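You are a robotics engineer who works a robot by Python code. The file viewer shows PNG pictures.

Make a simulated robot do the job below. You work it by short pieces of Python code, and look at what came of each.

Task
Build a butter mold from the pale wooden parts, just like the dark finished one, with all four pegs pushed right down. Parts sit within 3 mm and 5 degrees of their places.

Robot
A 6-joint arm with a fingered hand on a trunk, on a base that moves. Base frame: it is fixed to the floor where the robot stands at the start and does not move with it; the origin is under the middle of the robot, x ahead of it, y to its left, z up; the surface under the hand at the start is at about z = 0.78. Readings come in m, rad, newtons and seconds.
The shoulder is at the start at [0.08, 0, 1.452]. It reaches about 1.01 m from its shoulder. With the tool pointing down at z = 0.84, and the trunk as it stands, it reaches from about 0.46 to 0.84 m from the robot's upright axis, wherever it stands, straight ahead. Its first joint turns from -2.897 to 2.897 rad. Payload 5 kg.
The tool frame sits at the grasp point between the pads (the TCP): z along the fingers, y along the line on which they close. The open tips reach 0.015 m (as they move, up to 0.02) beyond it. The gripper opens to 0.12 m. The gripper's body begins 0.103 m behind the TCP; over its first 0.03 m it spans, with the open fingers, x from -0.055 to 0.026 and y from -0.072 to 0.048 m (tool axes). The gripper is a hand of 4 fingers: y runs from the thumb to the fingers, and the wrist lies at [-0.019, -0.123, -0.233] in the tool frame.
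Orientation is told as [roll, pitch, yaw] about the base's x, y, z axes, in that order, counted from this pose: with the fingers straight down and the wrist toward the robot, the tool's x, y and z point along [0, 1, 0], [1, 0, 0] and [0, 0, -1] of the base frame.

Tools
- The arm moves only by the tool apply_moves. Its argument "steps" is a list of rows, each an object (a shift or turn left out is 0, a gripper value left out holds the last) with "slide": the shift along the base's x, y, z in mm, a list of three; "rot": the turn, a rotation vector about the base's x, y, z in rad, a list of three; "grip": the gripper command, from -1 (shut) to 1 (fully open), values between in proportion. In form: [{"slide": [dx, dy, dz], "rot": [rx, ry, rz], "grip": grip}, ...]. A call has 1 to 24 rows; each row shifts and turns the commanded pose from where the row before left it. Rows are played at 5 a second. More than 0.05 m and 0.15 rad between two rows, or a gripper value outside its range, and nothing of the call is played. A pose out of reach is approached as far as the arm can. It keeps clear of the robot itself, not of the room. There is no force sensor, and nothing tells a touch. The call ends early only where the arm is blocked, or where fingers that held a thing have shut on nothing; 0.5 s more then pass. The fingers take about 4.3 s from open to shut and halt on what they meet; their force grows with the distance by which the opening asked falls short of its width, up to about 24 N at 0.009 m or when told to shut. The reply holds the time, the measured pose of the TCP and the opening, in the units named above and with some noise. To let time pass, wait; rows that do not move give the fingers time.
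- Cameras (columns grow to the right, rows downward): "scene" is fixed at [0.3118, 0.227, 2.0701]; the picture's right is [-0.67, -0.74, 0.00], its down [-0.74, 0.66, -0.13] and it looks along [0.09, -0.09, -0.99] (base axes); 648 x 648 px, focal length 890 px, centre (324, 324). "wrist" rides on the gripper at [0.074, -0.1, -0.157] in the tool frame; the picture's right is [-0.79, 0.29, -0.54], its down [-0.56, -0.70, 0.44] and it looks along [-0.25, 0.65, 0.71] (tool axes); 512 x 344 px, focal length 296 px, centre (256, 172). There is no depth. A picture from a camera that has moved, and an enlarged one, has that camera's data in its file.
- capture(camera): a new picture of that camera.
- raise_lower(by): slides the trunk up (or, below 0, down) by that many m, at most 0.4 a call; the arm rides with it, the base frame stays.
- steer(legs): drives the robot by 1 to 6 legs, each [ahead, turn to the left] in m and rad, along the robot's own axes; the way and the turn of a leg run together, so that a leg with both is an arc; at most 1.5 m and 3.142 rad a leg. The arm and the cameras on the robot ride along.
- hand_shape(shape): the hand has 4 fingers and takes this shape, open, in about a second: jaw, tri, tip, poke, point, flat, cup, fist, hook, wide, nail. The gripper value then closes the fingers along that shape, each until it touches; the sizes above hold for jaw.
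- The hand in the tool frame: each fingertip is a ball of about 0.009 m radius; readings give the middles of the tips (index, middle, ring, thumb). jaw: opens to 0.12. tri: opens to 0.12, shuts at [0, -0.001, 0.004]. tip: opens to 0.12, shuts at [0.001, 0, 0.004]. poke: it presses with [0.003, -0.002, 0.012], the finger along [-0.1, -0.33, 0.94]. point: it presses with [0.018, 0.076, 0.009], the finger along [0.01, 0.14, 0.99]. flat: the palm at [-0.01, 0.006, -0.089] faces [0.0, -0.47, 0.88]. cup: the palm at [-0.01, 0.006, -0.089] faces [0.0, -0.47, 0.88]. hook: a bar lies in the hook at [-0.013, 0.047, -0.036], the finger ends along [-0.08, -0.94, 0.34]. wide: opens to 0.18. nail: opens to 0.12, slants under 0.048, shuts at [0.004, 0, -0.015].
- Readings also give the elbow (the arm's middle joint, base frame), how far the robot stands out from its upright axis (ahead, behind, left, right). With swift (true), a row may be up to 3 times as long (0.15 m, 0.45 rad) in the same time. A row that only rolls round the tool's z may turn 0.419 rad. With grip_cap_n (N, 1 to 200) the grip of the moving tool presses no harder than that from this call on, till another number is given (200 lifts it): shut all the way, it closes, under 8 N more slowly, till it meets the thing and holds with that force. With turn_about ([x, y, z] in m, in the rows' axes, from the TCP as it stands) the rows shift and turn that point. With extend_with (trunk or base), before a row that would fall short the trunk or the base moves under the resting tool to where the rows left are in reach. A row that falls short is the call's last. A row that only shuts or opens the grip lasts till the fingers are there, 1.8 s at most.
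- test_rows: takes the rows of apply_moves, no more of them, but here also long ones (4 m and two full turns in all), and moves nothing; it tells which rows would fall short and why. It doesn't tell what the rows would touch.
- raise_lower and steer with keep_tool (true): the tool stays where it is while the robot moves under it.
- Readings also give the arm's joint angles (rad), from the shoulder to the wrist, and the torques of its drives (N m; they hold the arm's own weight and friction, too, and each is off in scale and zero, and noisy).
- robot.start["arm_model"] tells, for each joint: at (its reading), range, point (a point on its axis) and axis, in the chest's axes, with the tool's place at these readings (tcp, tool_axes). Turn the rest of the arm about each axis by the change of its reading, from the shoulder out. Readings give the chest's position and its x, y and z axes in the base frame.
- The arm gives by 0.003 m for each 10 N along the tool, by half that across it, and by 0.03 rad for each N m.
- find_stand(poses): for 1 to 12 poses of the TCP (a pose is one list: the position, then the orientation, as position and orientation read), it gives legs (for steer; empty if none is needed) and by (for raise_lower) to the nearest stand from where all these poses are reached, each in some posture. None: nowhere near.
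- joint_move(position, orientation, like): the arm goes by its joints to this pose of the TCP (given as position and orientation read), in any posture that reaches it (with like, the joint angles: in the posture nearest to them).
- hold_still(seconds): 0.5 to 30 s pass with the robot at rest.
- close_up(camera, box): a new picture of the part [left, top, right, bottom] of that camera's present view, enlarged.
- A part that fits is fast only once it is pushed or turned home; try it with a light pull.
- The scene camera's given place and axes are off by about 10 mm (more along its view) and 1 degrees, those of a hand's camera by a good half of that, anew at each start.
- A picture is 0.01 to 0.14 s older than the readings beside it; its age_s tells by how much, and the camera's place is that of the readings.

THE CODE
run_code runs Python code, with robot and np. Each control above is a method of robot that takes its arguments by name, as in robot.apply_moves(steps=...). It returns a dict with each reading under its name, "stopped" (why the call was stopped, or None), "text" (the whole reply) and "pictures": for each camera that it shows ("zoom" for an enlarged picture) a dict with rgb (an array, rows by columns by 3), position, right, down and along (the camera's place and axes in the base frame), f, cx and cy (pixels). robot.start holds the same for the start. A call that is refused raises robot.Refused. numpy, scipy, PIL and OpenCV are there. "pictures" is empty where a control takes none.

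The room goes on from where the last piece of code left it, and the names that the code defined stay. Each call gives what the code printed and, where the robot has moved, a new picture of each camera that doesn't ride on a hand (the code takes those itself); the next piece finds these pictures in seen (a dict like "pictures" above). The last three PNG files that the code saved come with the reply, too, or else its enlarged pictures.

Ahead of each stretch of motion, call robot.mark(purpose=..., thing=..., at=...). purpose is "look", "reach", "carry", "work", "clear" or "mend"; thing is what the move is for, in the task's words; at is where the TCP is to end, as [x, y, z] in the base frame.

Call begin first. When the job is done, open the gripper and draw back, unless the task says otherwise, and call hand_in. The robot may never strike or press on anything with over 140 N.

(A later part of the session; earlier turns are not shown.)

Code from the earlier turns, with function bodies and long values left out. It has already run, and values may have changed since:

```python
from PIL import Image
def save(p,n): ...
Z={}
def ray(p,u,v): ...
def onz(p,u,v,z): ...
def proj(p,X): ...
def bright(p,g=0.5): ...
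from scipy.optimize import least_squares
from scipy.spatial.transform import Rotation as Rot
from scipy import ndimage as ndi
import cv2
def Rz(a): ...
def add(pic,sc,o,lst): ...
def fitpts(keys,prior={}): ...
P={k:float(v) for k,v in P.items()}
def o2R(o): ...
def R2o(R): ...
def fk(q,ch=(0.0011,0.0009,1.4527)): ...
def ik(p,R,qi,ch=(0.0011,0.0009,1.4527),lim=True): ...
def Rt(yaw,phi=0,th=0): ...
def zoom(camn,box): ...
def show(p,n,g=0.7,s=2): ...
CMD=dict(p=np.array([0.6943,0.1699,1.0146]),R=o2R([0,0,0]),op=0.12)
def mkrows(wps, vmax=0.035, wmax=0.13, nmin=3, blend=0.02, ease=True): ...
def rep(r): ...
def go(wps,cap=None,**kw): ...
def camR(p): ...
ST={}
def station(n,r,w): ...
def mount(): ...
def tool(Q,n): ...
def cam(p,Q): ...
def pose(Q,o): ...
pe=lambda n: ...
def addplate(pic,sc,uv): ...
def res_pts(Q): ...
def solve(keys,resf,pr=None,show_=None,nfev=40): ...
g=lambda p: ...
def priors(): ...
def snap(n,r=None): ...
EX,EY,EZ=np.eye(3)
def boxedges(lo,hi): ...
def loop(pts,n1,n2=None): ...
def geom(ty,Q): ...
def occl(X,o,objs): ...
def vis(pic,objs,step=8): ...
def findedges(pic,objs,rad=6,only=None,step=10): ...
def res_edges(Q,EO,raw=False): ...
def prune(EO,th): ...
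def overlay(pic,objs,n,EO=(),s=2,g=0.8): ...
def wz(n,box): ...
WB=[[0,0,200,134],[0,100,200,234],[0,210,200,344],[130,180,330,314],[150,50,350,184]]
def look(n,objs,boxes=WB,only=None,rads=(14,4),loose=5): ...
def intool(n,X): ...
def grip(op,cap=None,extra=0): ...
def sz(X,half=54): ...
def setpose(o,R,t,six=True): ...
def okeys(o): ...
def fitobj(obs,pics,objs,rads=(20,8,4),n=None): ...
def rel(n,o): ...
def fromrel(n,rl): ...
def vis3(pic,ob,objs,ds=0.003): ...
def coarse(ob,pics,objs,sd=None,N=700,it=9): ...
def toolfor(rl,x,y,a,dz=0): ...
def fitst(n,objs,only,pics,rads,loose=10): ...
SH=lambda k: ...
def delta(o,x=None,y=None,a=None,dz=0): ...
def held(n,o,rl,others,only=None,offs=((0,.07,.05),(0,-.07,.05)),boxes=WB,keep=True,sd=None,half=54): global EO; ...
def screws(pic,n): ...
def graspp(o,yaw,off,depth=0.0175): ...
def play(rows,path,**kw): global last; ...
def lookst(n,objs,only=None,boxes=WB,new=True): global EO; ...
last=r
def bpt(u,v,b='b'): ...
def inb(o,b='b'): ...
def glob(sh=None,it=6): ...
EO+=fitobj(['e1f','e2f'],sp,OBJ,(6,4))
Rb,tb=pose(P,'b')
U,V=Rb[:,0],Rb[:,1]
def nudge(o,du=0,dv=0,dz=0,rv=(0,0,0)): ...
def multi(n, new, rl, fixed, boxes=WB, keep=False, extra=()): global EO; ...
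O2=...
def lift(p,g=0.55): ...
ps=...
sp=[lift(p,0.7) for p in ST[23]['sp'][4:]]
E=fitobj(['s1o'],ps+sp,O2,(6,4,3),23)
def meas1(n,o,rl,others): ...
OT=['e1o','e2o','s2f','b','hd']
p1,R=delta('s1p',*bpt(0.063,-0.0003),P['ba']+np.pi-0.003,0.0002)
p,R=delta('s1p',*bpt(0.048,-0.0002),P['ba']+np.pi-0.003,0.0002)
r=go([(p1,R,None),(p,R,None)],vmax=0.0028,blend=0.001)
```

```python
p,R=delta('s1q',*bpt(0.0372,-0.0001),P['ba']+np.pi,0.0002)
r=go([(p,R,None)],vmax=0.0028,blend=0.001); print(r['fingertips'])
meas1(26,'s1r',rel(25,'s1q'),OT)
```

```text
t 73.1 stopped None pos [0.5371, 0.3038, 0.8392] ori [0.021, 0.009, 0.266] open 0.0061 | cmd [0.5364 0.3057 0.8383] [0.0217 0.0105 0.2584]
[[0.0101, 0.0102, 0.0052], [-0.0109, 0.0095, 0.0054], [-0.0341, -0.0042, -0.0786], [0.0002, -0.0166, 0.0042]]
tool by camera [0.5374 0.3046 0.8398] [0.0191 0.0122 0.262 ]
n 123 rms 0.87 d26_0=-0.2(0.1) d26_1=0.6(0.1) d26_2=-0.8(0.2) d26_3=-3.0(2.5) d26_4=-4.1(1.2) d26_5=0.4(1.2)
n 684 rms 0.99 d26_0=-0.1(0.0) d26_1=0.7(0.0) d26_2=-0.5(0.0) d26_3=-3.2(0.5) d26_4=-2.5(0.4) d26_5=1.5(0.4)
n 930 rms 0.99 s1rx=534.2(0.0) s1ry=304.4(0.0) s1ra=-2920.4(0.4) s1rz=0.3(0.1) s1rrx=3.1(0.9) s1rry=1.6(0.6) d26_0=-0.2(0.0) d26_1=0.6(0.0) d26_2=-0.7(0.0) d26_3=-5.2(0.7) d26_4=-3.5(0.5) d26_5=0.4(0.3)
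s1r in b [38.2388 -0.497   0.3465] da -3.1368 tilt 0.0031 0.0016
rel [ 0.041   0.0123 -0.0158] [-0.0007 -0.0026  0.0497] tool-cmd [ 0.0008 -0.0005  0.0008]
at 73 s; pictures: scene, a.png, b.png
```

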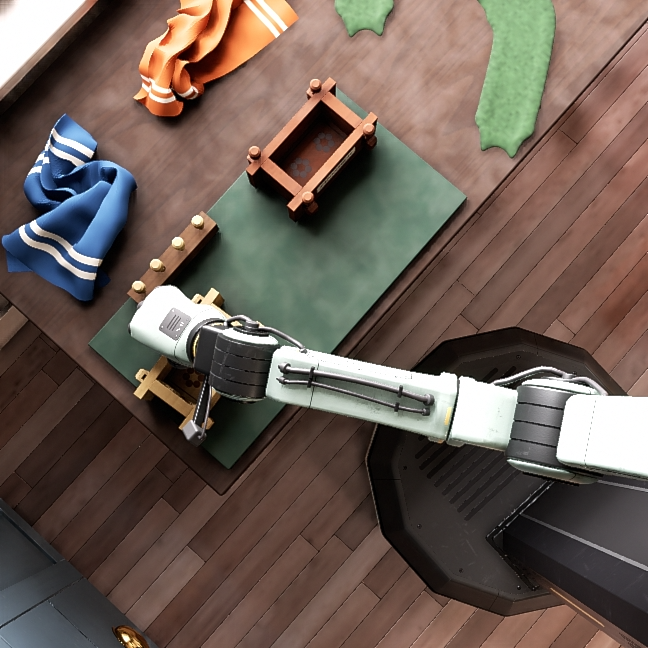

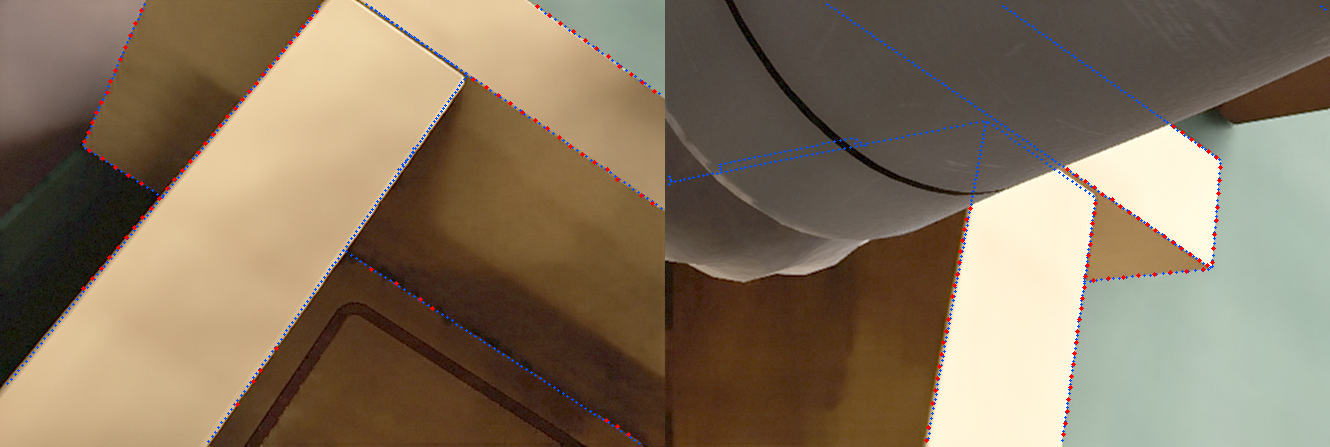

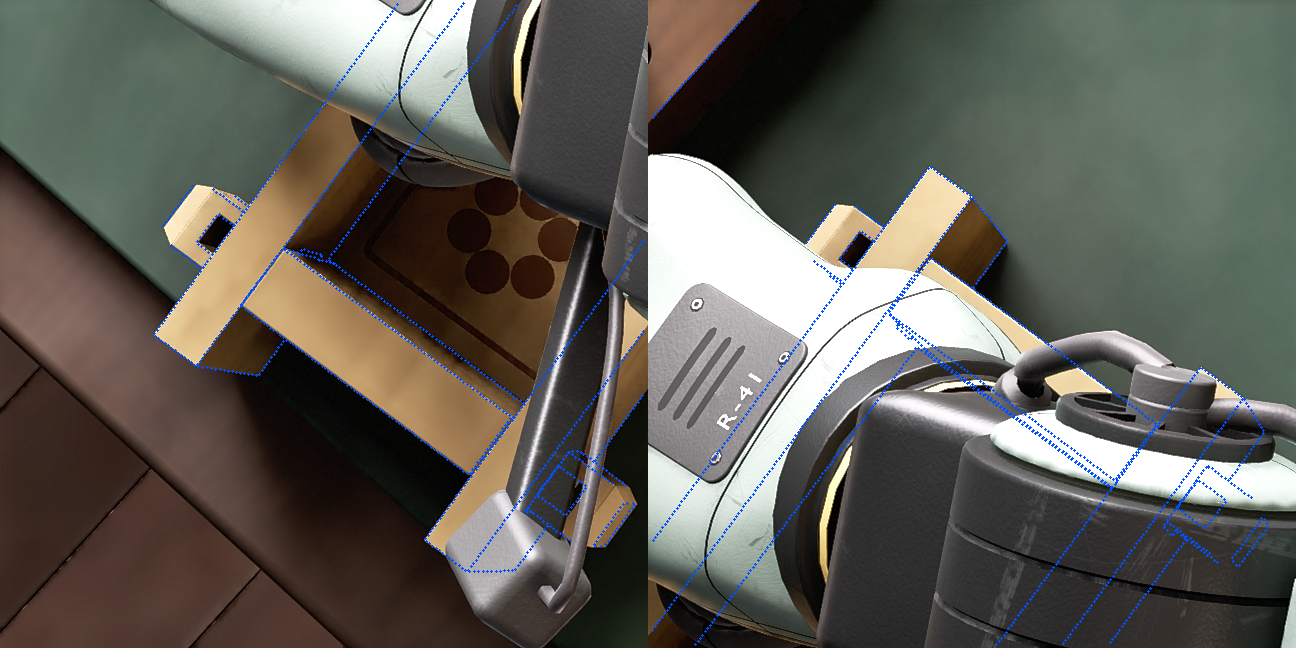

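```python
PG=dict(r0=.0048,r1=.0078,c=.003,hh=.018,rs=.0036,Lp=.07,ct=.004,rp=.002,rs2=.0036)
def prof(G): return np.array([(0,0),(0,G['r0']),(G['c'],G['r1']),(G['hh'],G['r1']),(G['hh'],G['rs']),(G['Lp']-G['ct'],G['rs2']),(G['Lp'],G['rp']),(G['Lp'],0)])
def pframe(g):
    a=np.array([g[3],g[4],-1.]); a/=np.linalg.norm(a); e1=EX-a*a[0]; e1/=np.linalg.norm(e1); return np.array(g[:3]),a,e1,np.cross(a,e1)
def ppts(g,G,S):
    t,a,e1,e2=pframe(g); pr=prof(G); i=S[:,0].astype(int); q=pr[i]+S[:,1:2]*(pr[np.minimum(i+1,7)]-pr[i])
    return t+q[:,:1]*a+q[:,1:]*(np.cos(S[:,2:])*e1+np.sin(S[:,2:])*e2)
def pcont(pic,g,G,objs,step=5):
    c=cam(pic,P); o=c['position']; t,a,e1,e2=pframe(g); pr=prof(G); px=pic['f']/np.linalg.norm(o-t); S=[];S2=[]
    def face(i,th):
        d=pr[i+1]-pr[i]; rad=np.outer(np.cos(th),e1)+np.outer(np.sin(th),e2)
        return ((d[0]*rad-d[1]*a)*(o-(t+pr[i,0]*a+pr[i,1]*rad))).sum(1)
    for i in (1,2,3,5,6):
        th=np.linspace(0,2*np.pi,max(8,int(2*np.pi*pr[i,1]*px/step)),endpoint=False); f1=face(i-1,th)>0; f2=face(i,th)>0
        for x in th[(f1!=f2)|((i==1)&f1)]: S.append((i,0,x)); S2.append((i,0,x+.01))
    th=np.linspace(0,2*np.pi,721)
    for i in (1,2,4,5):
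        f=face(i,th)>0; n=max(1,int(np.linalg.norm(pr[i+1]-pr[i])*px*.6/step))
        for x in th[:-1][f[1:]!=f[:-1]]:
            for k in range(n): S.append((i,(k+.5)/n,x)); S2.append((i,(k+.5)/n+.01,x))
    S=np.array(S);S2=np.array(S2); X=ppts(g,G,S); ok=~occl(X,o,objs)
    D=o-X; D/=np.linalg.norm(D,axis=1)[:,None]; Y=X[:,None]+D[:,None]*np.linspace(.001,.09,120)[None,:,None]-t; s=Y@a; rr=np.linalg.norm(Y-s[...,None]*a,axis=-1)
    ok&=~((S[:,0]>=4)&((s>G['c'])&(s<G['hh'])&(rr<G['r1']+.0004)).any(1))
    uv=proj(c,X); d=proj(c,ppts(g,G,S2))-uv; d/=np.linalg.norm(d,axis=1)[:,None]; h,w=pic['rgb'].shape[:2]
    ok&=(uv[:,0]>3)&(uv[:,0]<w-3)&(uv[:,1]>3)&(uv[:,1]<h-3)
    return S[ok],uv[ok],np.c_[-d[:,1],d[:,0]][ok]
def pedges(pic,g,G,objs,rad):
    if 'sm' not in pic: lift(pic,.65)
    S,uv,N=pcont(pic,g,G,objs); im=pic['sm']; ss=np.arange(-rad-4,rad+4.01,.5); out=[]
    t,a,_,_=pframe(g); X=ppts(g,G,S); sc=np.clip((X-t)@a,0,G['Lp']-.002); cen=proj(cam(pic,P),t+np.outer(sc,a))
    for s,u,n,ce in zip(S,uv,N,cen):
        if n@(u-ce)<0: n=-n
        Gd=u+ss[:,None]*n-.5; pr=np.stack([ndi.map_coordinates(im[...,k],[Gd[:,1],Gd[:,0]],order=1,mode='nearest') for k in range(3)],-1)
        gr=np.linalg.norm(np.gradient(pr,.5,axis=0),axis=1); hsv=cv2.cvtColor(pr[None].astype('float32')/255,cv2.COLOR_RGB2HSV)[0]
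        wood=np.roll((hsv[:,0]>pic.get('h0',22))&(hsv[:,0]<64)&(hsv[:,1]>.08)&(hsv[:,2]>.15),5)
        k=np.argmax(np.where((np.abs(ss)<=rad)&wood,gr,0))
        if k==0 or gr[k]<5 or gr[k]<gr[k-1] or gr[k]<gr[k+1]: continue
        out.append(np.r_[s,u+n*(ss[k]+.25*(gr[k-1]-gr[k+1])/(gr[k-1]-2*gr[k]+gr[k+1]-1e-9)),n])
    return np.array(out).reshape(-1,7)
def fitpeg(g,pics,objs,free=(),rads=(10,6,3,3),sd=(.003,.003,.003,.05,.05),G=None):
    G=PG if G is None else G
    g0=np.array(g,float); g=g0.copy(); f0=np.array([G[k] for k in free])
    for rad in rads:
        ED=[(cam(p,P),pedges(p,g,G,objs,rad)) for p in pics]
        def f(x):
            GG={**G,**dict(zip(free,x[5:]))}
            return np.concatenate([((proj(c,ppts(x[:5],GG,e[:,:3]))-e[:,3:5])*e[:,5:]).sum(1)/.6 for c,e in ED if len(e)]+[(x[:5]-g0)/sd,(x[5:]-f0)/.003])
        s=least_squares(f,np.r_[g,[G[k] for k in free]],x_scale=.001,loss='soft_l1' if rad>4 else 'cauchy'); g=s.x[:5]; G.update(zip(free,map(float,s.x[5:])))
    print('peg',g,'sd',np.sqrt(np.diag(np.linalg.pinv(s.jac.T@s.jac)))[:5],'n',len(s.fun),'med %.2f'%np.median(np.abs(s.fun)),{k:round(G[k]*1000,2) for k in free})
    return g
def povl(pic,g,objs,n=None,s=2,gm=.7,G=None):
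    im=overlay(pic,objs,None,s=s,g=gm)
    for gg in np.atleast_2d(g):
        for u in pcont(pic,gg,G or PG,objs,3)[1]: cv2.circle(im,(int(u[0]*s),int(u[1]*s)),1,(255,0,0),-1)
    if n: Image.fromarray(im).save(n)
    return im
gs={}
for k in 'ABC':
    gs[k]=fitpeg([P[f'p{k}x'],P[f'p{k}y'],P['z0']+P['PH'],0,0],[Z['w1b'],Z['pegz'],Z['w0pegs']],['hd'],('r0','r1','c','hh','rs')); PG['rs2']=PG['rs']
povl(Z['w1b'],list(gs.values()),['hd'],'a.png',2.5)
povl(ST[16]['pics'][4],list(gs.values()),['hd'],'b.png',2.5)
# seated height of the dark peg
P.update(s9x=.64,s9y=-.03,s9a=.12)
X=onz(cam(Z['dark1'],P),233/2,313/2,P['z0']+.088); Z['dpeg']['h0']=0; Z['dark1']['h0']=0
gd=fitpeg([*X,0,0],[Z['dpeg'],Z['dark1']],[],rads=(16,8,4,3)); print('dark peg top over mat',gd[2]-P['z0'],'H',P['H'])
for k in('s9x','s9y','s9a'): P.pop(k)
def tri(obs):
    A=np.zeros((3,3));b=np.zeros(3)
    for pic,u in obs:
        o,d=ray(cam(pic,P),*u); d/=np.linalg.norm(d); M_=np.eye(3)-np.outer(d,d); A+=M_; b+=M_@o
    return np.linalg.solve(A,b)
print('dark side top',tri([(Z['dpeg'],(384/2.5,595/2.5)),(Z['dark1'],(129/2,538/2))]),tri([(Z['dpeg'],(559/2.5,714/2.5)),(Z['dark1'],(206/2,604/2))]))
povl(Z['dpeg'],gd,[],'c.png',2)
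```

```text
peg [ 0.6272  0.2937  0.8612  0.0023 -0.0048] sd [0.0001 0.     0.0003 0.009  0.0033] n 143 med 0.29 {'r0': 4.97, 'r1': 7.99, 'c': 3.33, 'hh': 16.04, 'rs': 4.62}
peg [ 0.6322  0.2541  0.8611  0.0061 -0.0028] sd [0.     0.     0.0002 0.0052 0.0027] n 191 med 0.25 {'r0': 4.96, 'r1': 7.98, 'c': 3.4, 'hh': 16.14, 'rs': 3.64}
peg [ 0.6373  0.2144  0.8609 -0.0005 -0.0016] sd [0.0001 0.     0.0002 0.0055 0.0031] n 175 med 0.28 {'r0': 4.97, 'r1': 7.93, 'c': 3.02, 'hh': 15.97, 'rs': 4.31}
peg [ 0.6595  0.0544  0.8751 -0.0024 -0.0005] sd [0.     0.     0.     0.0015 0.0024] n 212 med 0.51 {}
dark peg top over mat 0.08593390880126861 H 0.06980533337075522
dark side top [0.6522 0.0782 0.8588] [0.6405 0.0768 0.8589]
at 73 s; pictures: a.png, b.png, c.png
```

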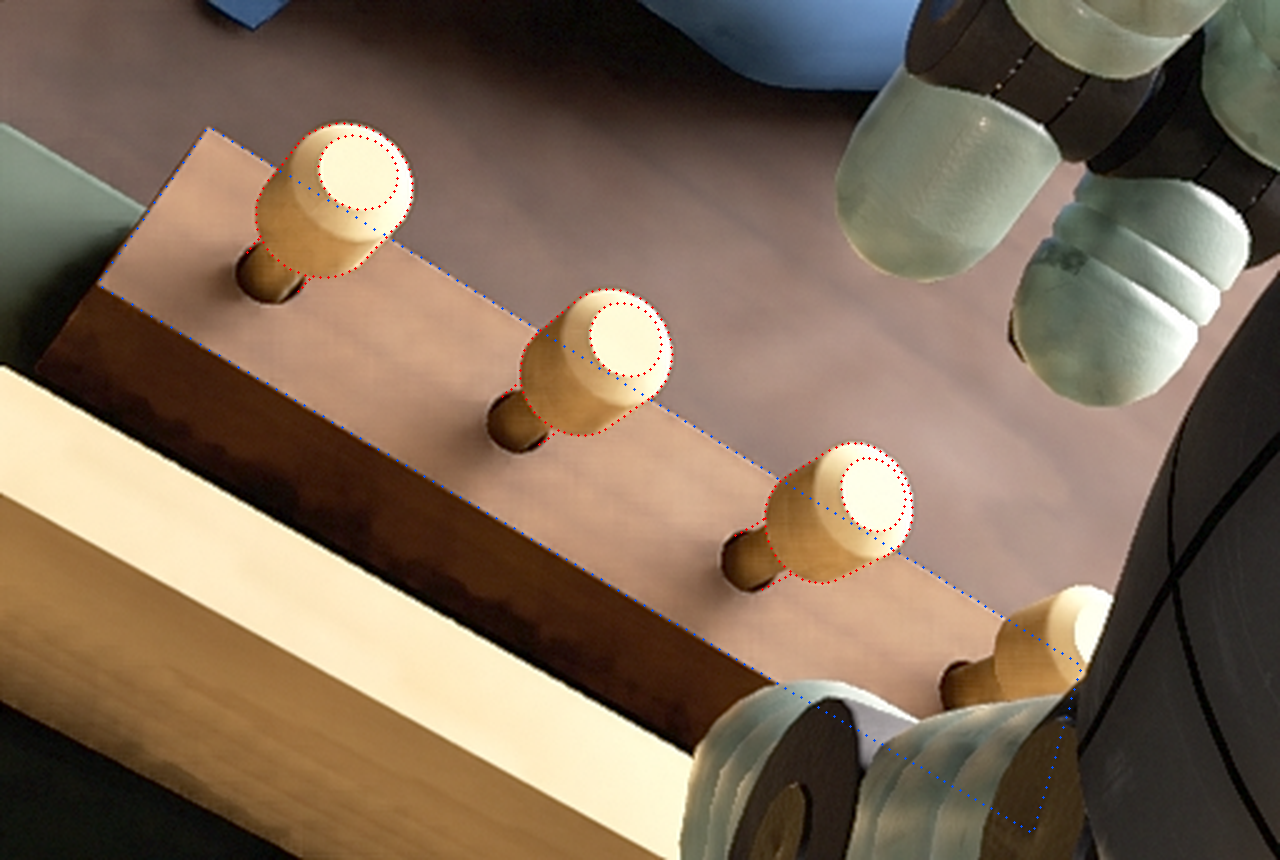

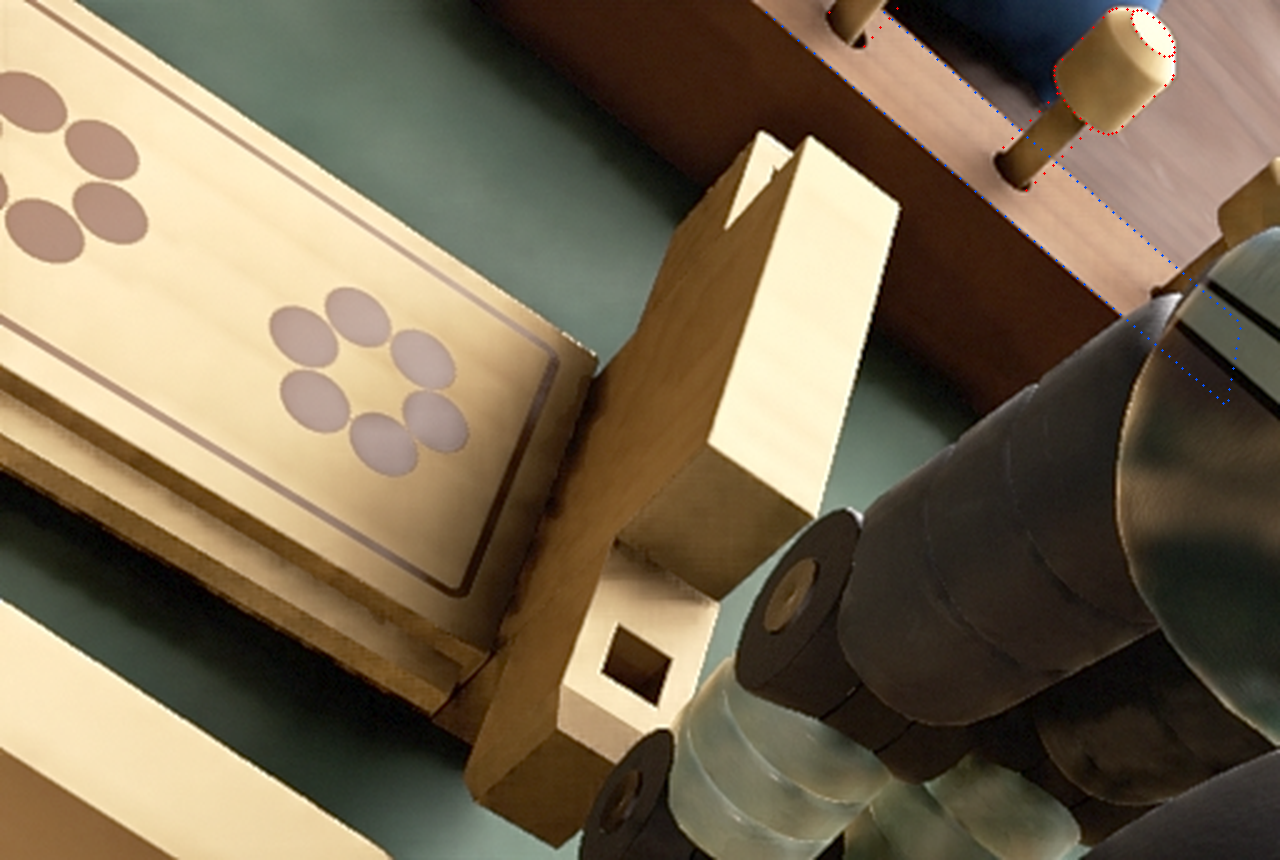

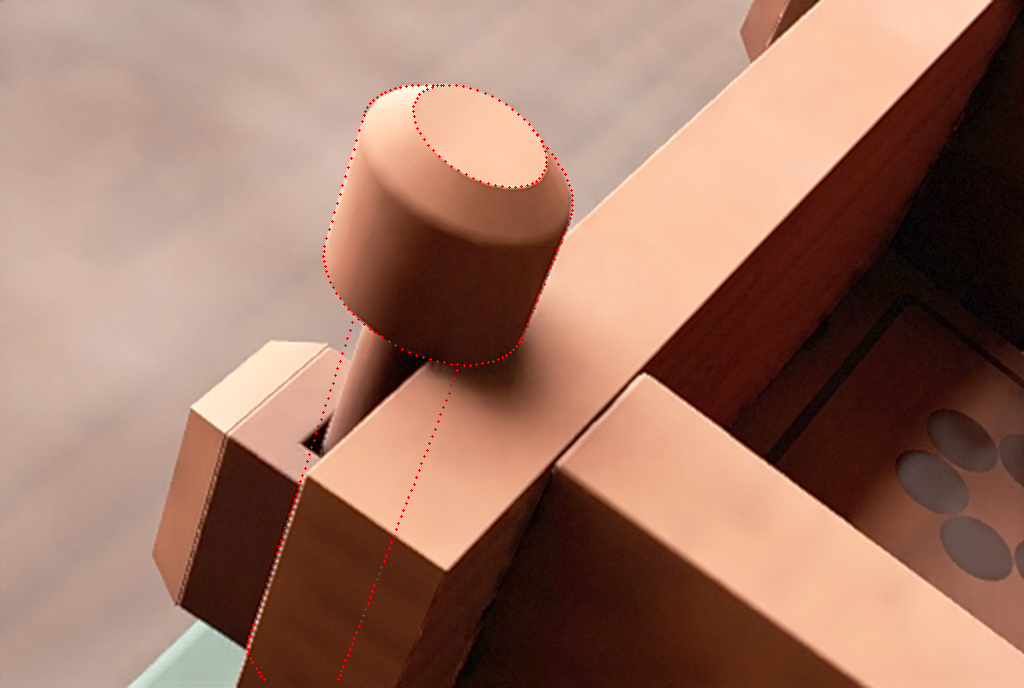

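```python
PG.update(r0=.005,r1=.00795,c=.0031,hh=.016,rs=.003,rs2=.003,Lp=.068,rp=.0015)
robot.mark(purpose='clear',thing='far long side of the mold',at=[float(v) for v in CMD['p']+[0,0,.045]])
r=grip(0.026)
PZ=P['z0']+0.072; PY=0.2164
R=o2R([0,0,PY]); p=np.array([P['pDx'],P['pDy'],PZ-0.0028])-R[:,1]*0.0005+[.0005,.0007,.0003]; c=CMD['p']
robot.mark(purpose='reach',thing='first peg',at=[float(v) for v in p])
r=go([(c+[0,0,.055],None,None),((c+p)/2+[0,0,.055],R,None),(p+[0,0,.04],R,None),(p,R,None)],vmax=0.022,blend=0.015); print(r['fingertips'])
def frame(tag,old):
    sp=[lift(sz(np.r_[bpt(u,v),0.84]),.7) for u in(-.035,.035) for v in(-.06,.06)]
    new=[o[:2]+tag for o in old]
    for o,q in zip(new,old): setpose(o,*pose(P,q),six=False)
    E=fitobj(new,sp,new+['b'],(8,4,3))
    for o in new: inb(o)
    return new,sp,E
FR,sp,E=frame('u',['s1r','s2f','e1o','e2o'])
OBJ=FR+['b','hd']
w=snap(27); ps=[lift(wz(27,b)) for b in WB]; ST[27]['pics']=ps
addplate(Z['plate27'],1,screws(Z['plate27'],27))
fitst(27,OBJ,None,[lift(w)],(5,3),1.5); EO+=E+fitst(27,OBJ,None,ps,(5,3),1)
PB=[170,195,300,282]
zp=wz(27,PB); g=fitpeg([P['pDx'],P['pDy'],PZ,0,0],[zp],['hd'],sd=(.002,.002,.0002,.01,.01))
print('peg top in tool',intool(27,g[:3]),'tool-cmd',tool(P,27)[1]-CMD['p'])
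povl(zp,g,OBJ,'a.png'); show(sz(np.r_[bpt(0,0),0.84],80),'b.png',.7,1.5)
```

```text
t 74.6 stopped None pos [0.5371, 0.3047, 0.8382] ori [0.021, 0.011, 0.266] open 0.0257 | cmd [0.5364 0.3057 0.8383] [0.0217 0.0105 0.2584]
t 77.9 stopped None pos [0.6424, 0.1752, 0.8583] ori [-0.003, -0.001, 0.22] open 0.0256 | cmd [0.6421 0.1753 0.8586] [0.     0.     0.2164]
[[0.0111, 0.0218, 0.0051], [-0.0109, 0.0231, 0.0056], [-0.0328, -0.0085, -0.0661], [-0.0009, -0.0228, 0.0045]]
n 1050 rms 0.43 s1ux=533.8(0.0) s1uy=304.6(0.0) s1ua=-2921.8(0.4) s2ux=459.4(0.0) s2uy=289.0(0.0) s2ua=219.3(0.3) e1ux=482.9(0.0) e1uy=358.4(0.0) e1ua=215.3(0.4) e2ux=510.4(0.0) e2uy=234.8(0.0) e2ua=211.1(0.5)
s1u in b [37.8817 -0.1757  0.    ] da -3.1382 tilt 0 0
s2u in b [-38.1708   0.5935   0.    ] da 0.0029 tilt 0 0
e1u in b [-0.3402 63.2885  0.    ] da -0.0011 tilt 0 0
e2u in b [  0.0598 -63.3087   0.    ] da -0.0053 tilt 0 0
tool by camera [0.6429 0.1747 0.858 ] [-0.0019  0.001   0.2184]
screws [0.93, 0.91, 0.94, 0.91]
n 139 rms 0.51 d27_0=-0.7(0.1) d27_1=0.5(0.1) d27_2=0.5(0.3) d27_3=-0.5(1.5) d27_4=-2.7(1.4) d27_5=-1.2(1.4)
n 454 rms 0.44 d27_0=-0.6(0.0) d27_1=0.6(0.0) d27_2=0.7(0.1) d27_3=-0.8(0.6) d27_4=-1.6(0.6) d27_5=0.9(0.5)
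peg [ 0.6426  0.1747  0.8604  0.0003 -0.0003] sd [0.0002 0.0001 0.0003 0.0034 0.0027] n 118 med 0.30 {}
peg top in tool [-0.0006  0.0002 -0.0017] tool-cmd [ 0.0003 -0.0001  0.0001]
at 78 s; pictures: scene, a.png, b.png
```

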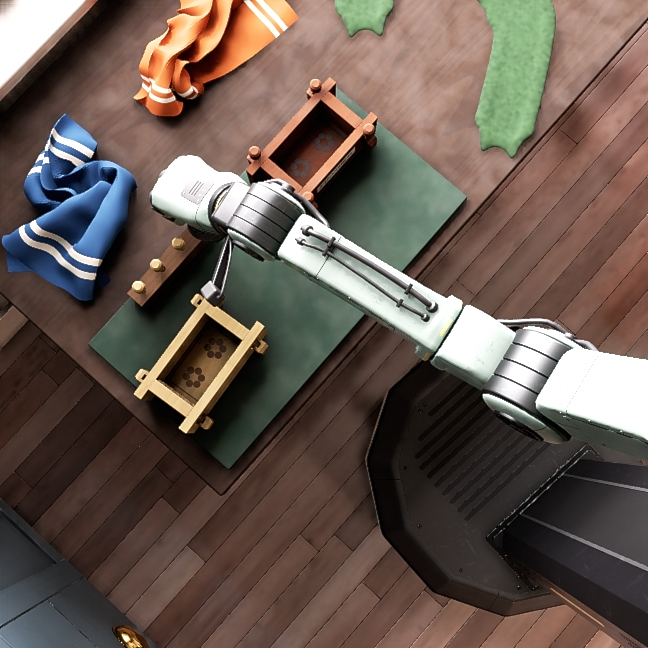

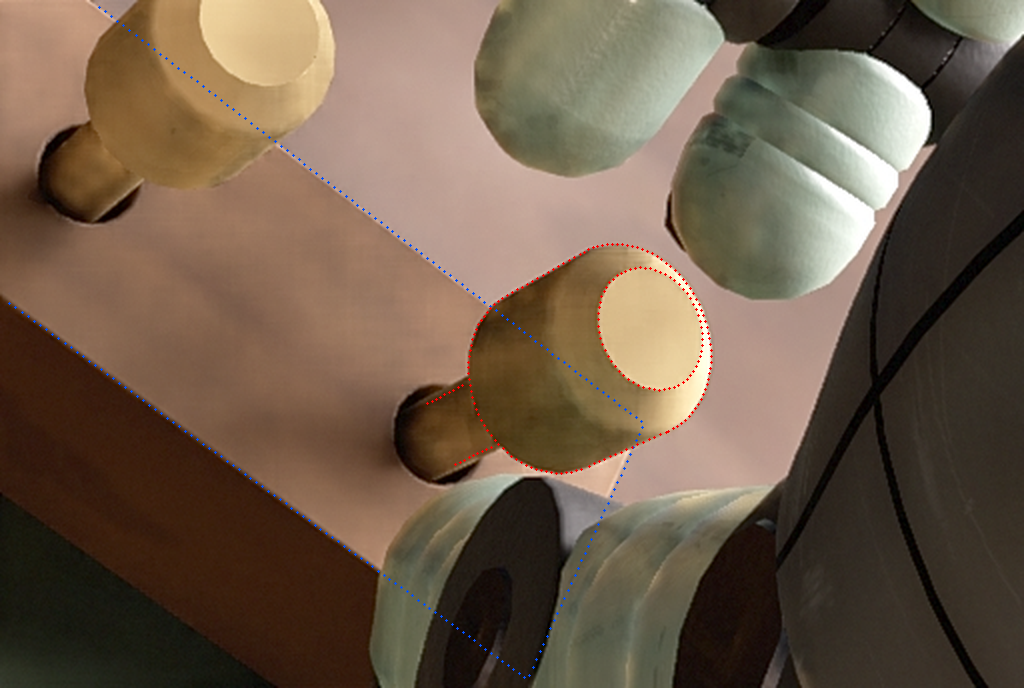

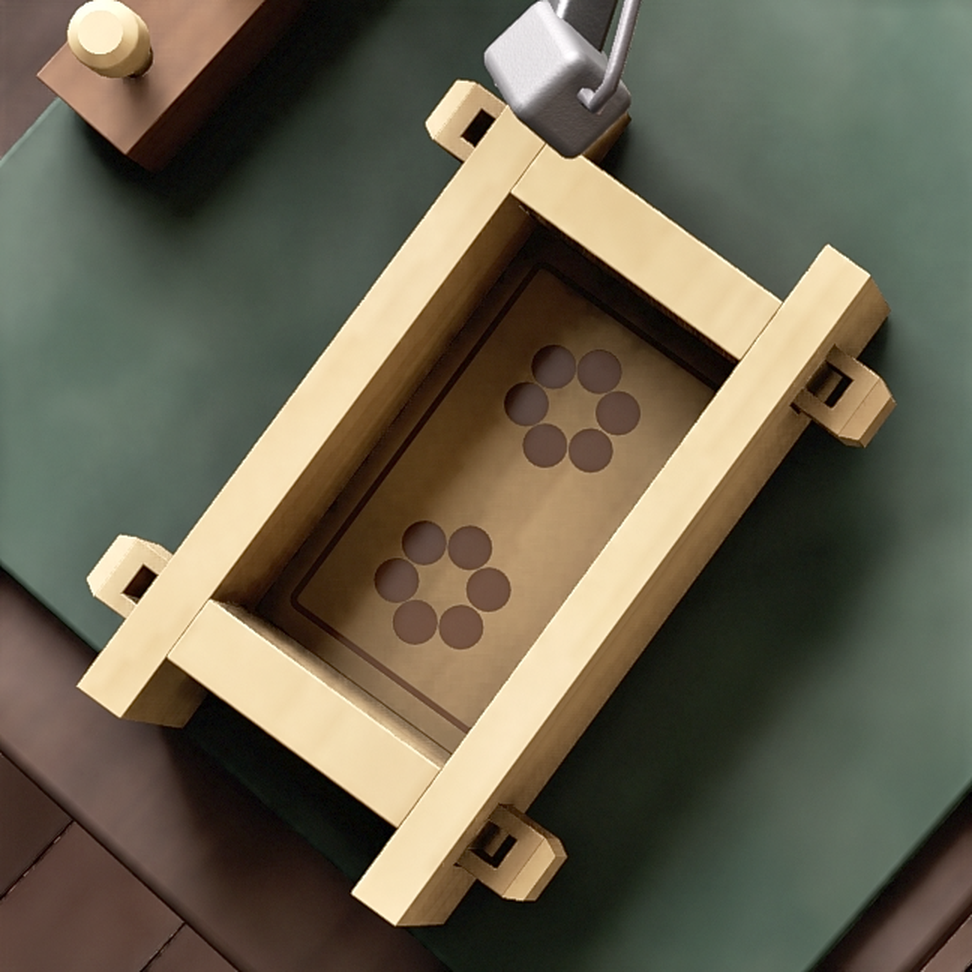

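```python
r=grip(0,cap=8,extra=1); print(r['fingertips'])
w=snap(28); ps=[lift(wz(28,b)) for b in WB]; fitst(28,OBJ,None,[lift(w)],(5,3),1.5); fitst(28,OBJ,None,ps,(5,3),1)
zp=wz(28,PB); g=fitpeg(g,[zp],['hd'],sd=(.002,.002,.0005,.05,.05),rads=(14,8,4,3),free=('rs',)); PG['rs2']=PG['rs']
print('peg top in tool',intool(28,g[:3])); povl(zp,g,OBJ,'a.png')
```

```text
t 79.6 stopped None pos [0.6423, 0.1752, 0.8582] ori [-0.003, -0.001, 0.22] open 0.0058 | cmd [0.6421 0.1753 0.8586] [0.     0.     0.2164]
[[0.011, 0.0128, 0.0039], [-0.0118, 0.0107, 0.0037], [-0.0323, -0.0076, -0.0716], [0.0008, -0.0138, 0.0027]]
tool by camera [0.6429 0.1746 0.858 ] [-0.0019  0.0006  0.2181]
n 138 rms 0.63 d28_0=-1.0(0.1) d28_1=0.3(0.1) d28_2=0.5(0.3) d28_3=-2.0(1.6) d28_4=-2.7(1.4) d28_5=-2.1(1.4)
n 469 rms 0.55 d28_0=-0.8(0.0) d28_1=0.5(0.0) d28_2=0.3(0.1) d28_3=-1.7(0.6) d28_4=-1.6(0.5) d28_5=0.6(0.5)
peg [ 0.645   0.1761  0.8608 -0.0324 -0.0405] sd [0.0003 0.0001 0.0004 0.005  0.0039] n 111 med 0.59 {'rs': 3.95}
peg top in tool [ 0.0003  0.003  -0.0025]
at 80 s; pictures: scene, a.png
```

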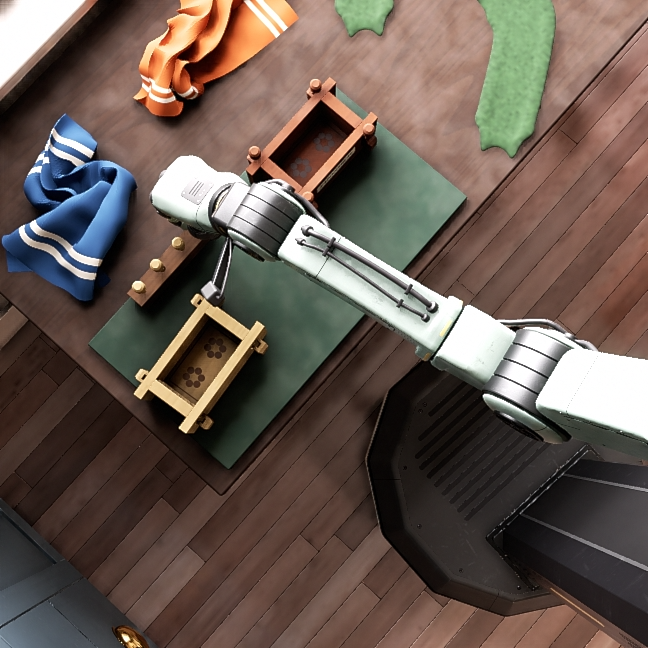

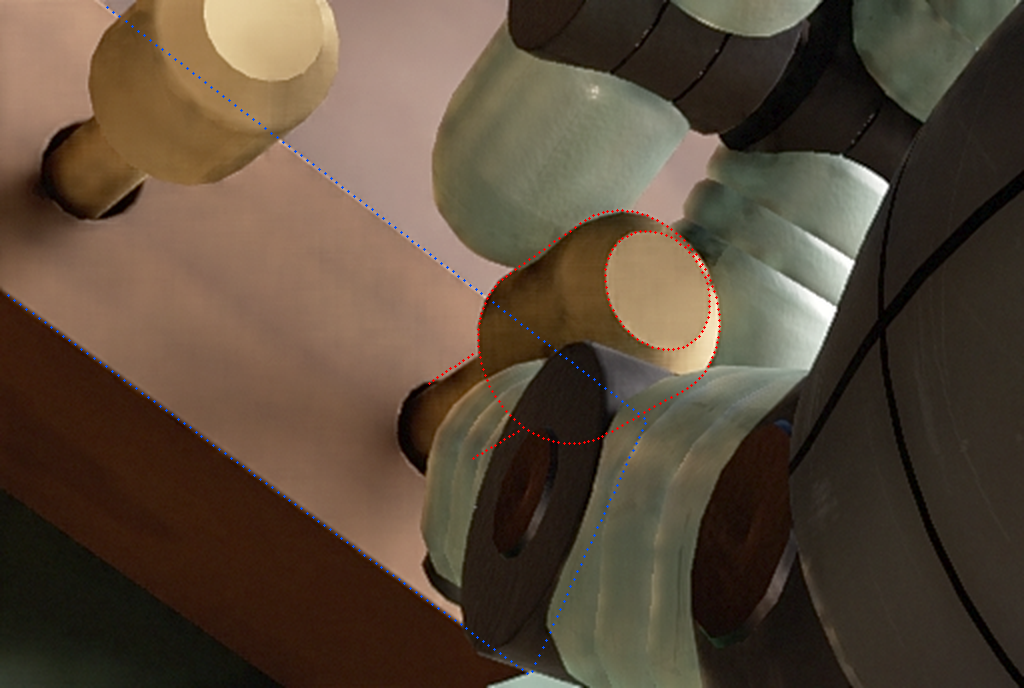

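```python
PG.update(rs=.0033,rs2=.0033)
def hole(o,s): R,t=pose(P,o); return t+R@[s*P['hx'],0,P['tz1']]
def g2tool(n,g):
    R,t=tool(P,n); a=pframe(g)[1]; return (g[:3]-t)@R,a@R
def tool2g(n,gt):
    R,t=tool(P,n); a=R@gt[1]; return np.r_[R@gt[0]+t,a[:2]/-a[2]]
GT=g2tool(28,g); H1=hole('e2u',1); c=CMD['p']
robot.mark(purpose='carry',thing='first peg',at=[float(H1[0]),float(H1[1]),float(P['z0']+.084)])
p=np.r_[H1[:2]+U[:2]*0.002,c[2]+0.078]
r=go([(c+[0.0005,0,.052],None,None),(c+[-.015,.012,.08],None,None),(p,None,None)],vmax=0.016,blend=0.01); print(r['fingertips'])
def peglook(n,GT,free=(),rads=(14,8,4,3),sd=(.002,.002,.0006,.05,.05)):
    global zp
    w=snap(n); ps=[lift(wz(n,b)) for b in WB]; ST[n]['pics']=ps; fitst(n,OBJ,None,[lift(w)],(5,3),1.5); fitst(n,OBJ,None,ps,(5,3),1)
    zp=wz(n,PB); ST[n]['zp']=zp; g=fitpeg(tool2g(n,GT),[zp],OBJ,sd=sd,rads=rads,free=free)
    print('in tool',*g2tool(n,g),'tool-cmd',tool(P,n)[1]-CMD['p']); povl(zp,g,OBJ,'a.png'); return g
g=peglook(29,GT); show(wz(29,[175,225,260,282]),'b.png',.7,2)
```

```text
t 82.5 stopped None pos [0.5582, 0.244, 0.9357] ori [-0.005, -0.003, 0.22] open 0.0059 | cmd [0.5595 0.2454 0.9366] [0.     0.     0.2164]
[[0.011, 0.0128, 0.0039], [-0.0112, 0.0103, 0.0048], [-0.0324, -0.0046, -0.0771], [0.0008, -0.0138, 0.0027]]
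tool by camera [0.5594 0.2439 0.9367] [-0.005   0.0005  0.2182]
n 183 rms 0.55 d29_0=0.7(0.2) d29_1=0.6(0.2) d29_2=-0.4(0.3) d29_3=-0.6(2.0) d29_4=-2.5(1.8) d29_5=-0.7(1.3)
n 671 rms 0.55 d29_0=0.8(0.1) d29_1=0.3(0.1) d29_2=-0.7(0.1) d29_3=2.5(0.9) d29_4=-2.0(0.6) d29_5=-0.5(0.3)
peg [ 0.5632  0.2448  0.939  -0.076  -0.0128] sd [0.0004 0.0002 0.0005 0.0031 0.0015] n 165 med 1.65 {}
in tool [ 0.      0.0031 -0.003 ] [ 0.0069 -0.0786  0.9969] tool-cmd [ 0.0007 -0.0012 -0.0006]
at 83 s; pictures: scene, a.png, b.png
```

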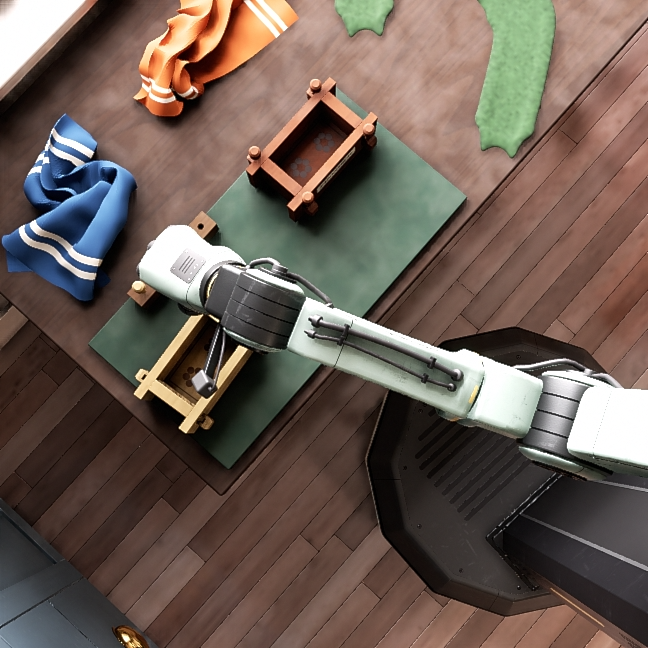

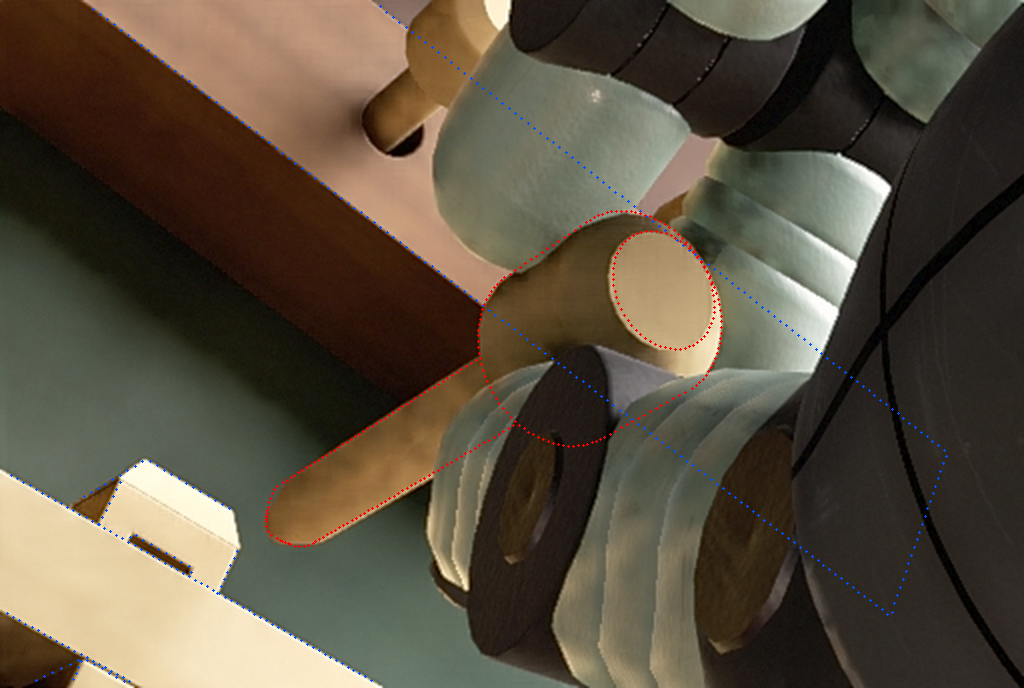

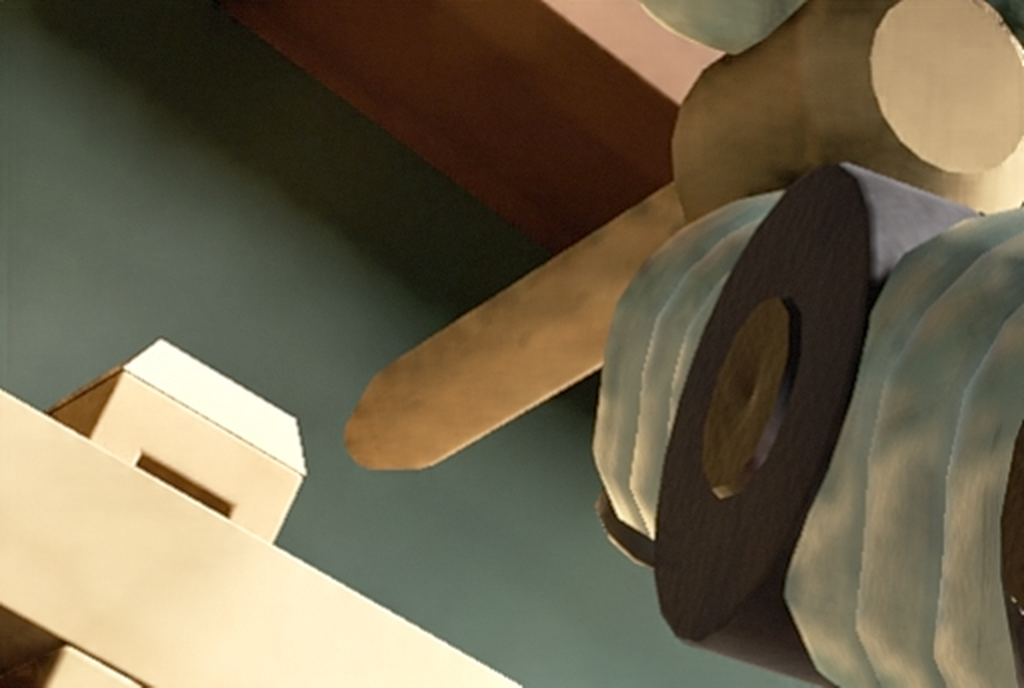

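```python
PB2=[[190,228,275,285],[208,205,293,262]]
zs=[wz(29,b) for b in PB2]
PG.update(rs=.003,rs2=.003,ct=.005)
g=fitpeg(g,zs,OBJ,free=('Lp','ct','rp','rs','rs2'),rads=(10,6,3,3,2),sd=(.002,.002,.001,.05,.05)); print(g2tool(29,g))
G2=dict(PG); g2=fitpeg(g,zs,OBJ,free=('Lp','ct','rp','rs','rs2','r0','r1','c'),rads=(3,3,2),sd=(.002,.002,.0005,.05,.05),G=G2); print(g2tool(29,g2))
povl(zs[0],g,OBJ,'a.png'); povl(zs[1],g,OBJ,'b.png')
show(sz([.642,.175,.825],18),'c.png',.4,1)
```

```text
peg [ 0.5629  0.245   0.939  -0.0397 -0.0302] sd [0.0001 0.     0.0001 0.0017 0.0007] n 371 med 0.27 {'Lp': 71.5, 'ct': 6.02, 'rp': 2.11, 'rs': 3.55, 'rs2': 3.56}
(array([ 0.0002,  0.0028, -0.003 ]), array([-0.0178, -0.0471,  0.9987]))
peg [ 0.5611  0.2458  0.9416 -0.037  -0.0312] sd [0.0008 0.0004 0.0012 0.0066 0.0025] n 374 med 0.27 {'Lp': 70.66, 'ct': 5.99, 'rp': 2.08, 'rs': 3.48, 'rs2': 3.51, 'r0': 4.91, 'r1': 7.72, 'c': 2.93}
(array([ 0.0014,  0.0013, -0.0056]), array([-0.0194, -0.0447,  0.9988]))
at 83 s; pictures: a.png, b.png, c.png
```

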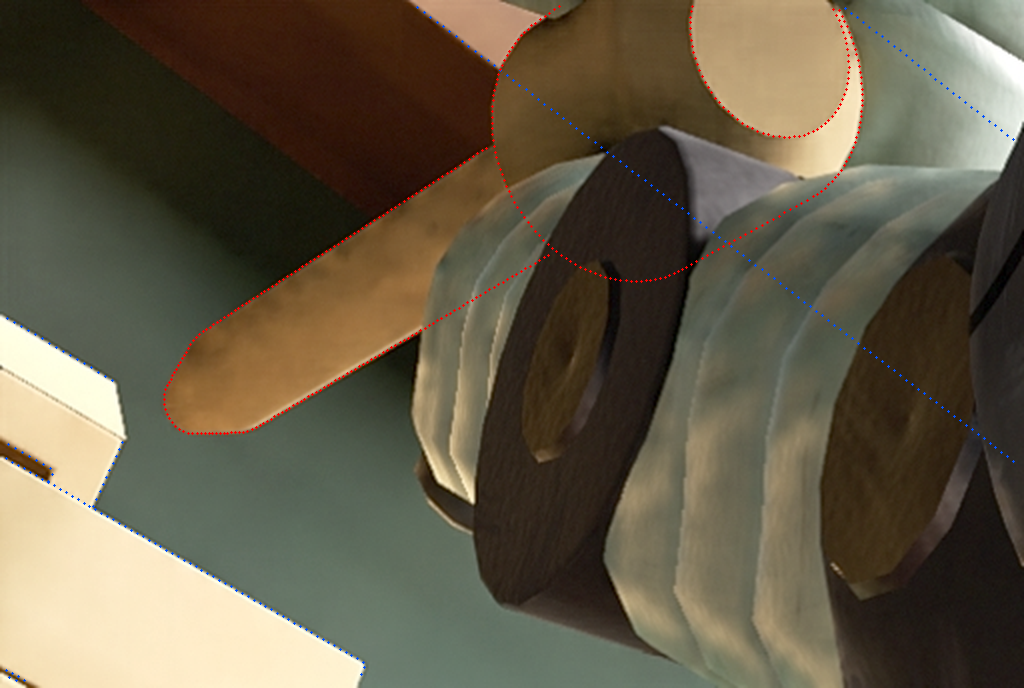

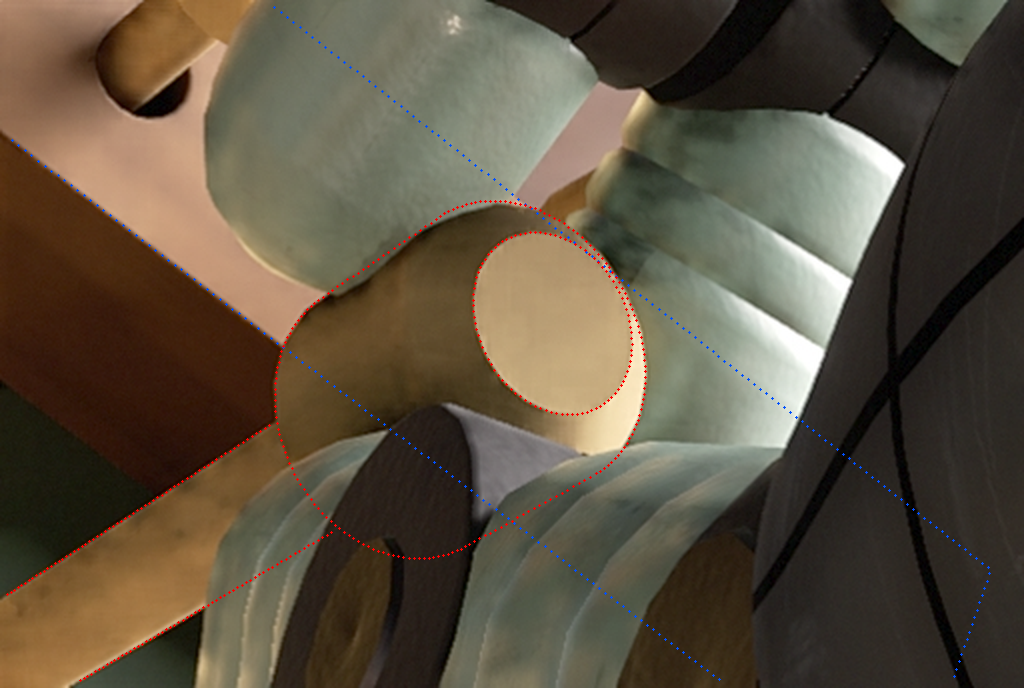

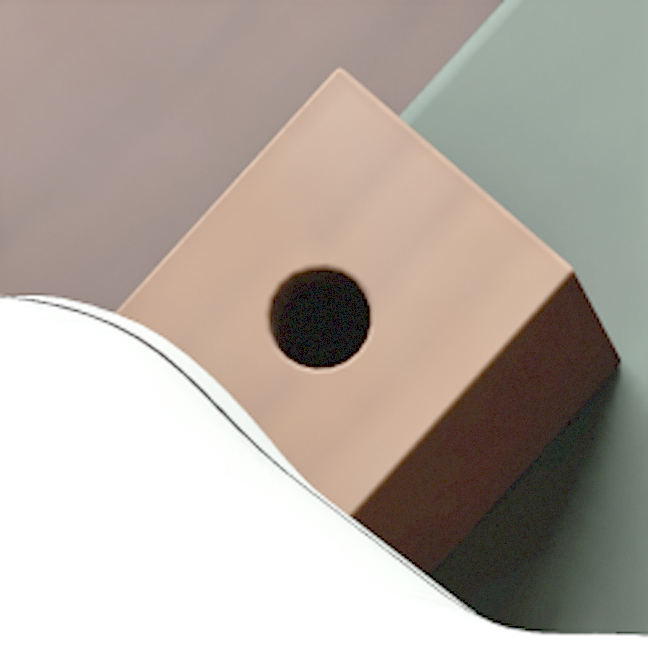

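```python
PG.update(Lp=.0717,rs=.00354,rs2=.00354,r1=.0079)
def pegdelta(g,xy,ztip):
    t,a,_,_=pframe(g); ax=np.cross(a,-EZ); dR=Rot.from_rotvec(ax).as_matrix(); tip=t+a*PG['Lp']
    return dR@(CMD['p']-tip)+np.r_[xy[:2],P['z0']+ztip],dR@CMD['R']
def peglook(n,GT,Hh,rads=(20,10,5,3,2),sd=(.002,.002,.0003,.05,.05)):
    w=snap(n); ps=[lift(wz(n,b)) for b in WB]; ST[n]['pics']=ps; fitst(n,OBJ,None,[lift(w)],(5,3),1.5); fitst(n,OBJ,None,ps,(5,3),1)
    zs=[wz(n,b) for b in PB2]; ST[n]['zp']=zs; g=fitpeg(tool2g(n,GT),zs,OBJ,sd=sd,rads=rads)
    t,a,_,_=pframe(g); o=np.r_[Hh[:2],P['z0']]
    print('in tool',*g2tool(n,g),'tool-cmd',tool(P,n)[1]-CMD['p'],'\ntop-hole',(t-o)@Rb*1000,'tip-hole',(t+a*PG['Lp']-o)@Rb*1000)
    povl(wz(n,[150,190,310,298]),g,OBJ,'a.png'); return g
GT=g2tool(29,g)
p1,R=pegdelta(g,H1+U*.0004,0.074); p,R=pegdelta(g,H1+U*.0003,0.066)
r=go([(p1,R,None),(p,R,None)],vmax=0.005,blend=0.002)
g=peglook(30,GT,H1)
```

```text
t 83.9 stopped None pos [0.555, 0.2444, 0.9229] ori [0.017, -0.044, 0.218] open 0.0059 | cmd [0.5546 0.2454 0.9243] [ 0.0209 -0.0452  0.2159]
tool by camera [0.554  0.2438 0.9233] [ 0.0174 -0.0412  0.2182]
n 186 rms 0.59 d30_0=0.4(0.2) d30_1=0.9(0.2) d30_2=-0.0(0.2) d30_3=0.1(2.0) d30_4=-1.9(1.6) d30_5=-0.8(1.2)
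n 694 rms 0.49 d30_0=0.6(0.1) d30_1=0.7(0.1) d30_2=-0.3(0.1) d30_3=2.1(0.9) d30_4=-2.2(0.5) d30_5=0.1(0.4)
peg [ 0.5568  0.2454  0.9265  0.0002 -0.0013] sd [0.0001 0.     0.0001 0.0008 0.0004] n 359 med 0.40 {}
in tool [ 0.0004  0.0026 -0.0034] [-0.0202 -0.0439  0.9988] tool-cmd [-0.     -0.0009 -0.0013] 
top-hole [ -0.626    0.6205 137.4141] tip-hole [-0.6349  0.5284 65.7142]
at 84 s; pictures: scene, a.png
```

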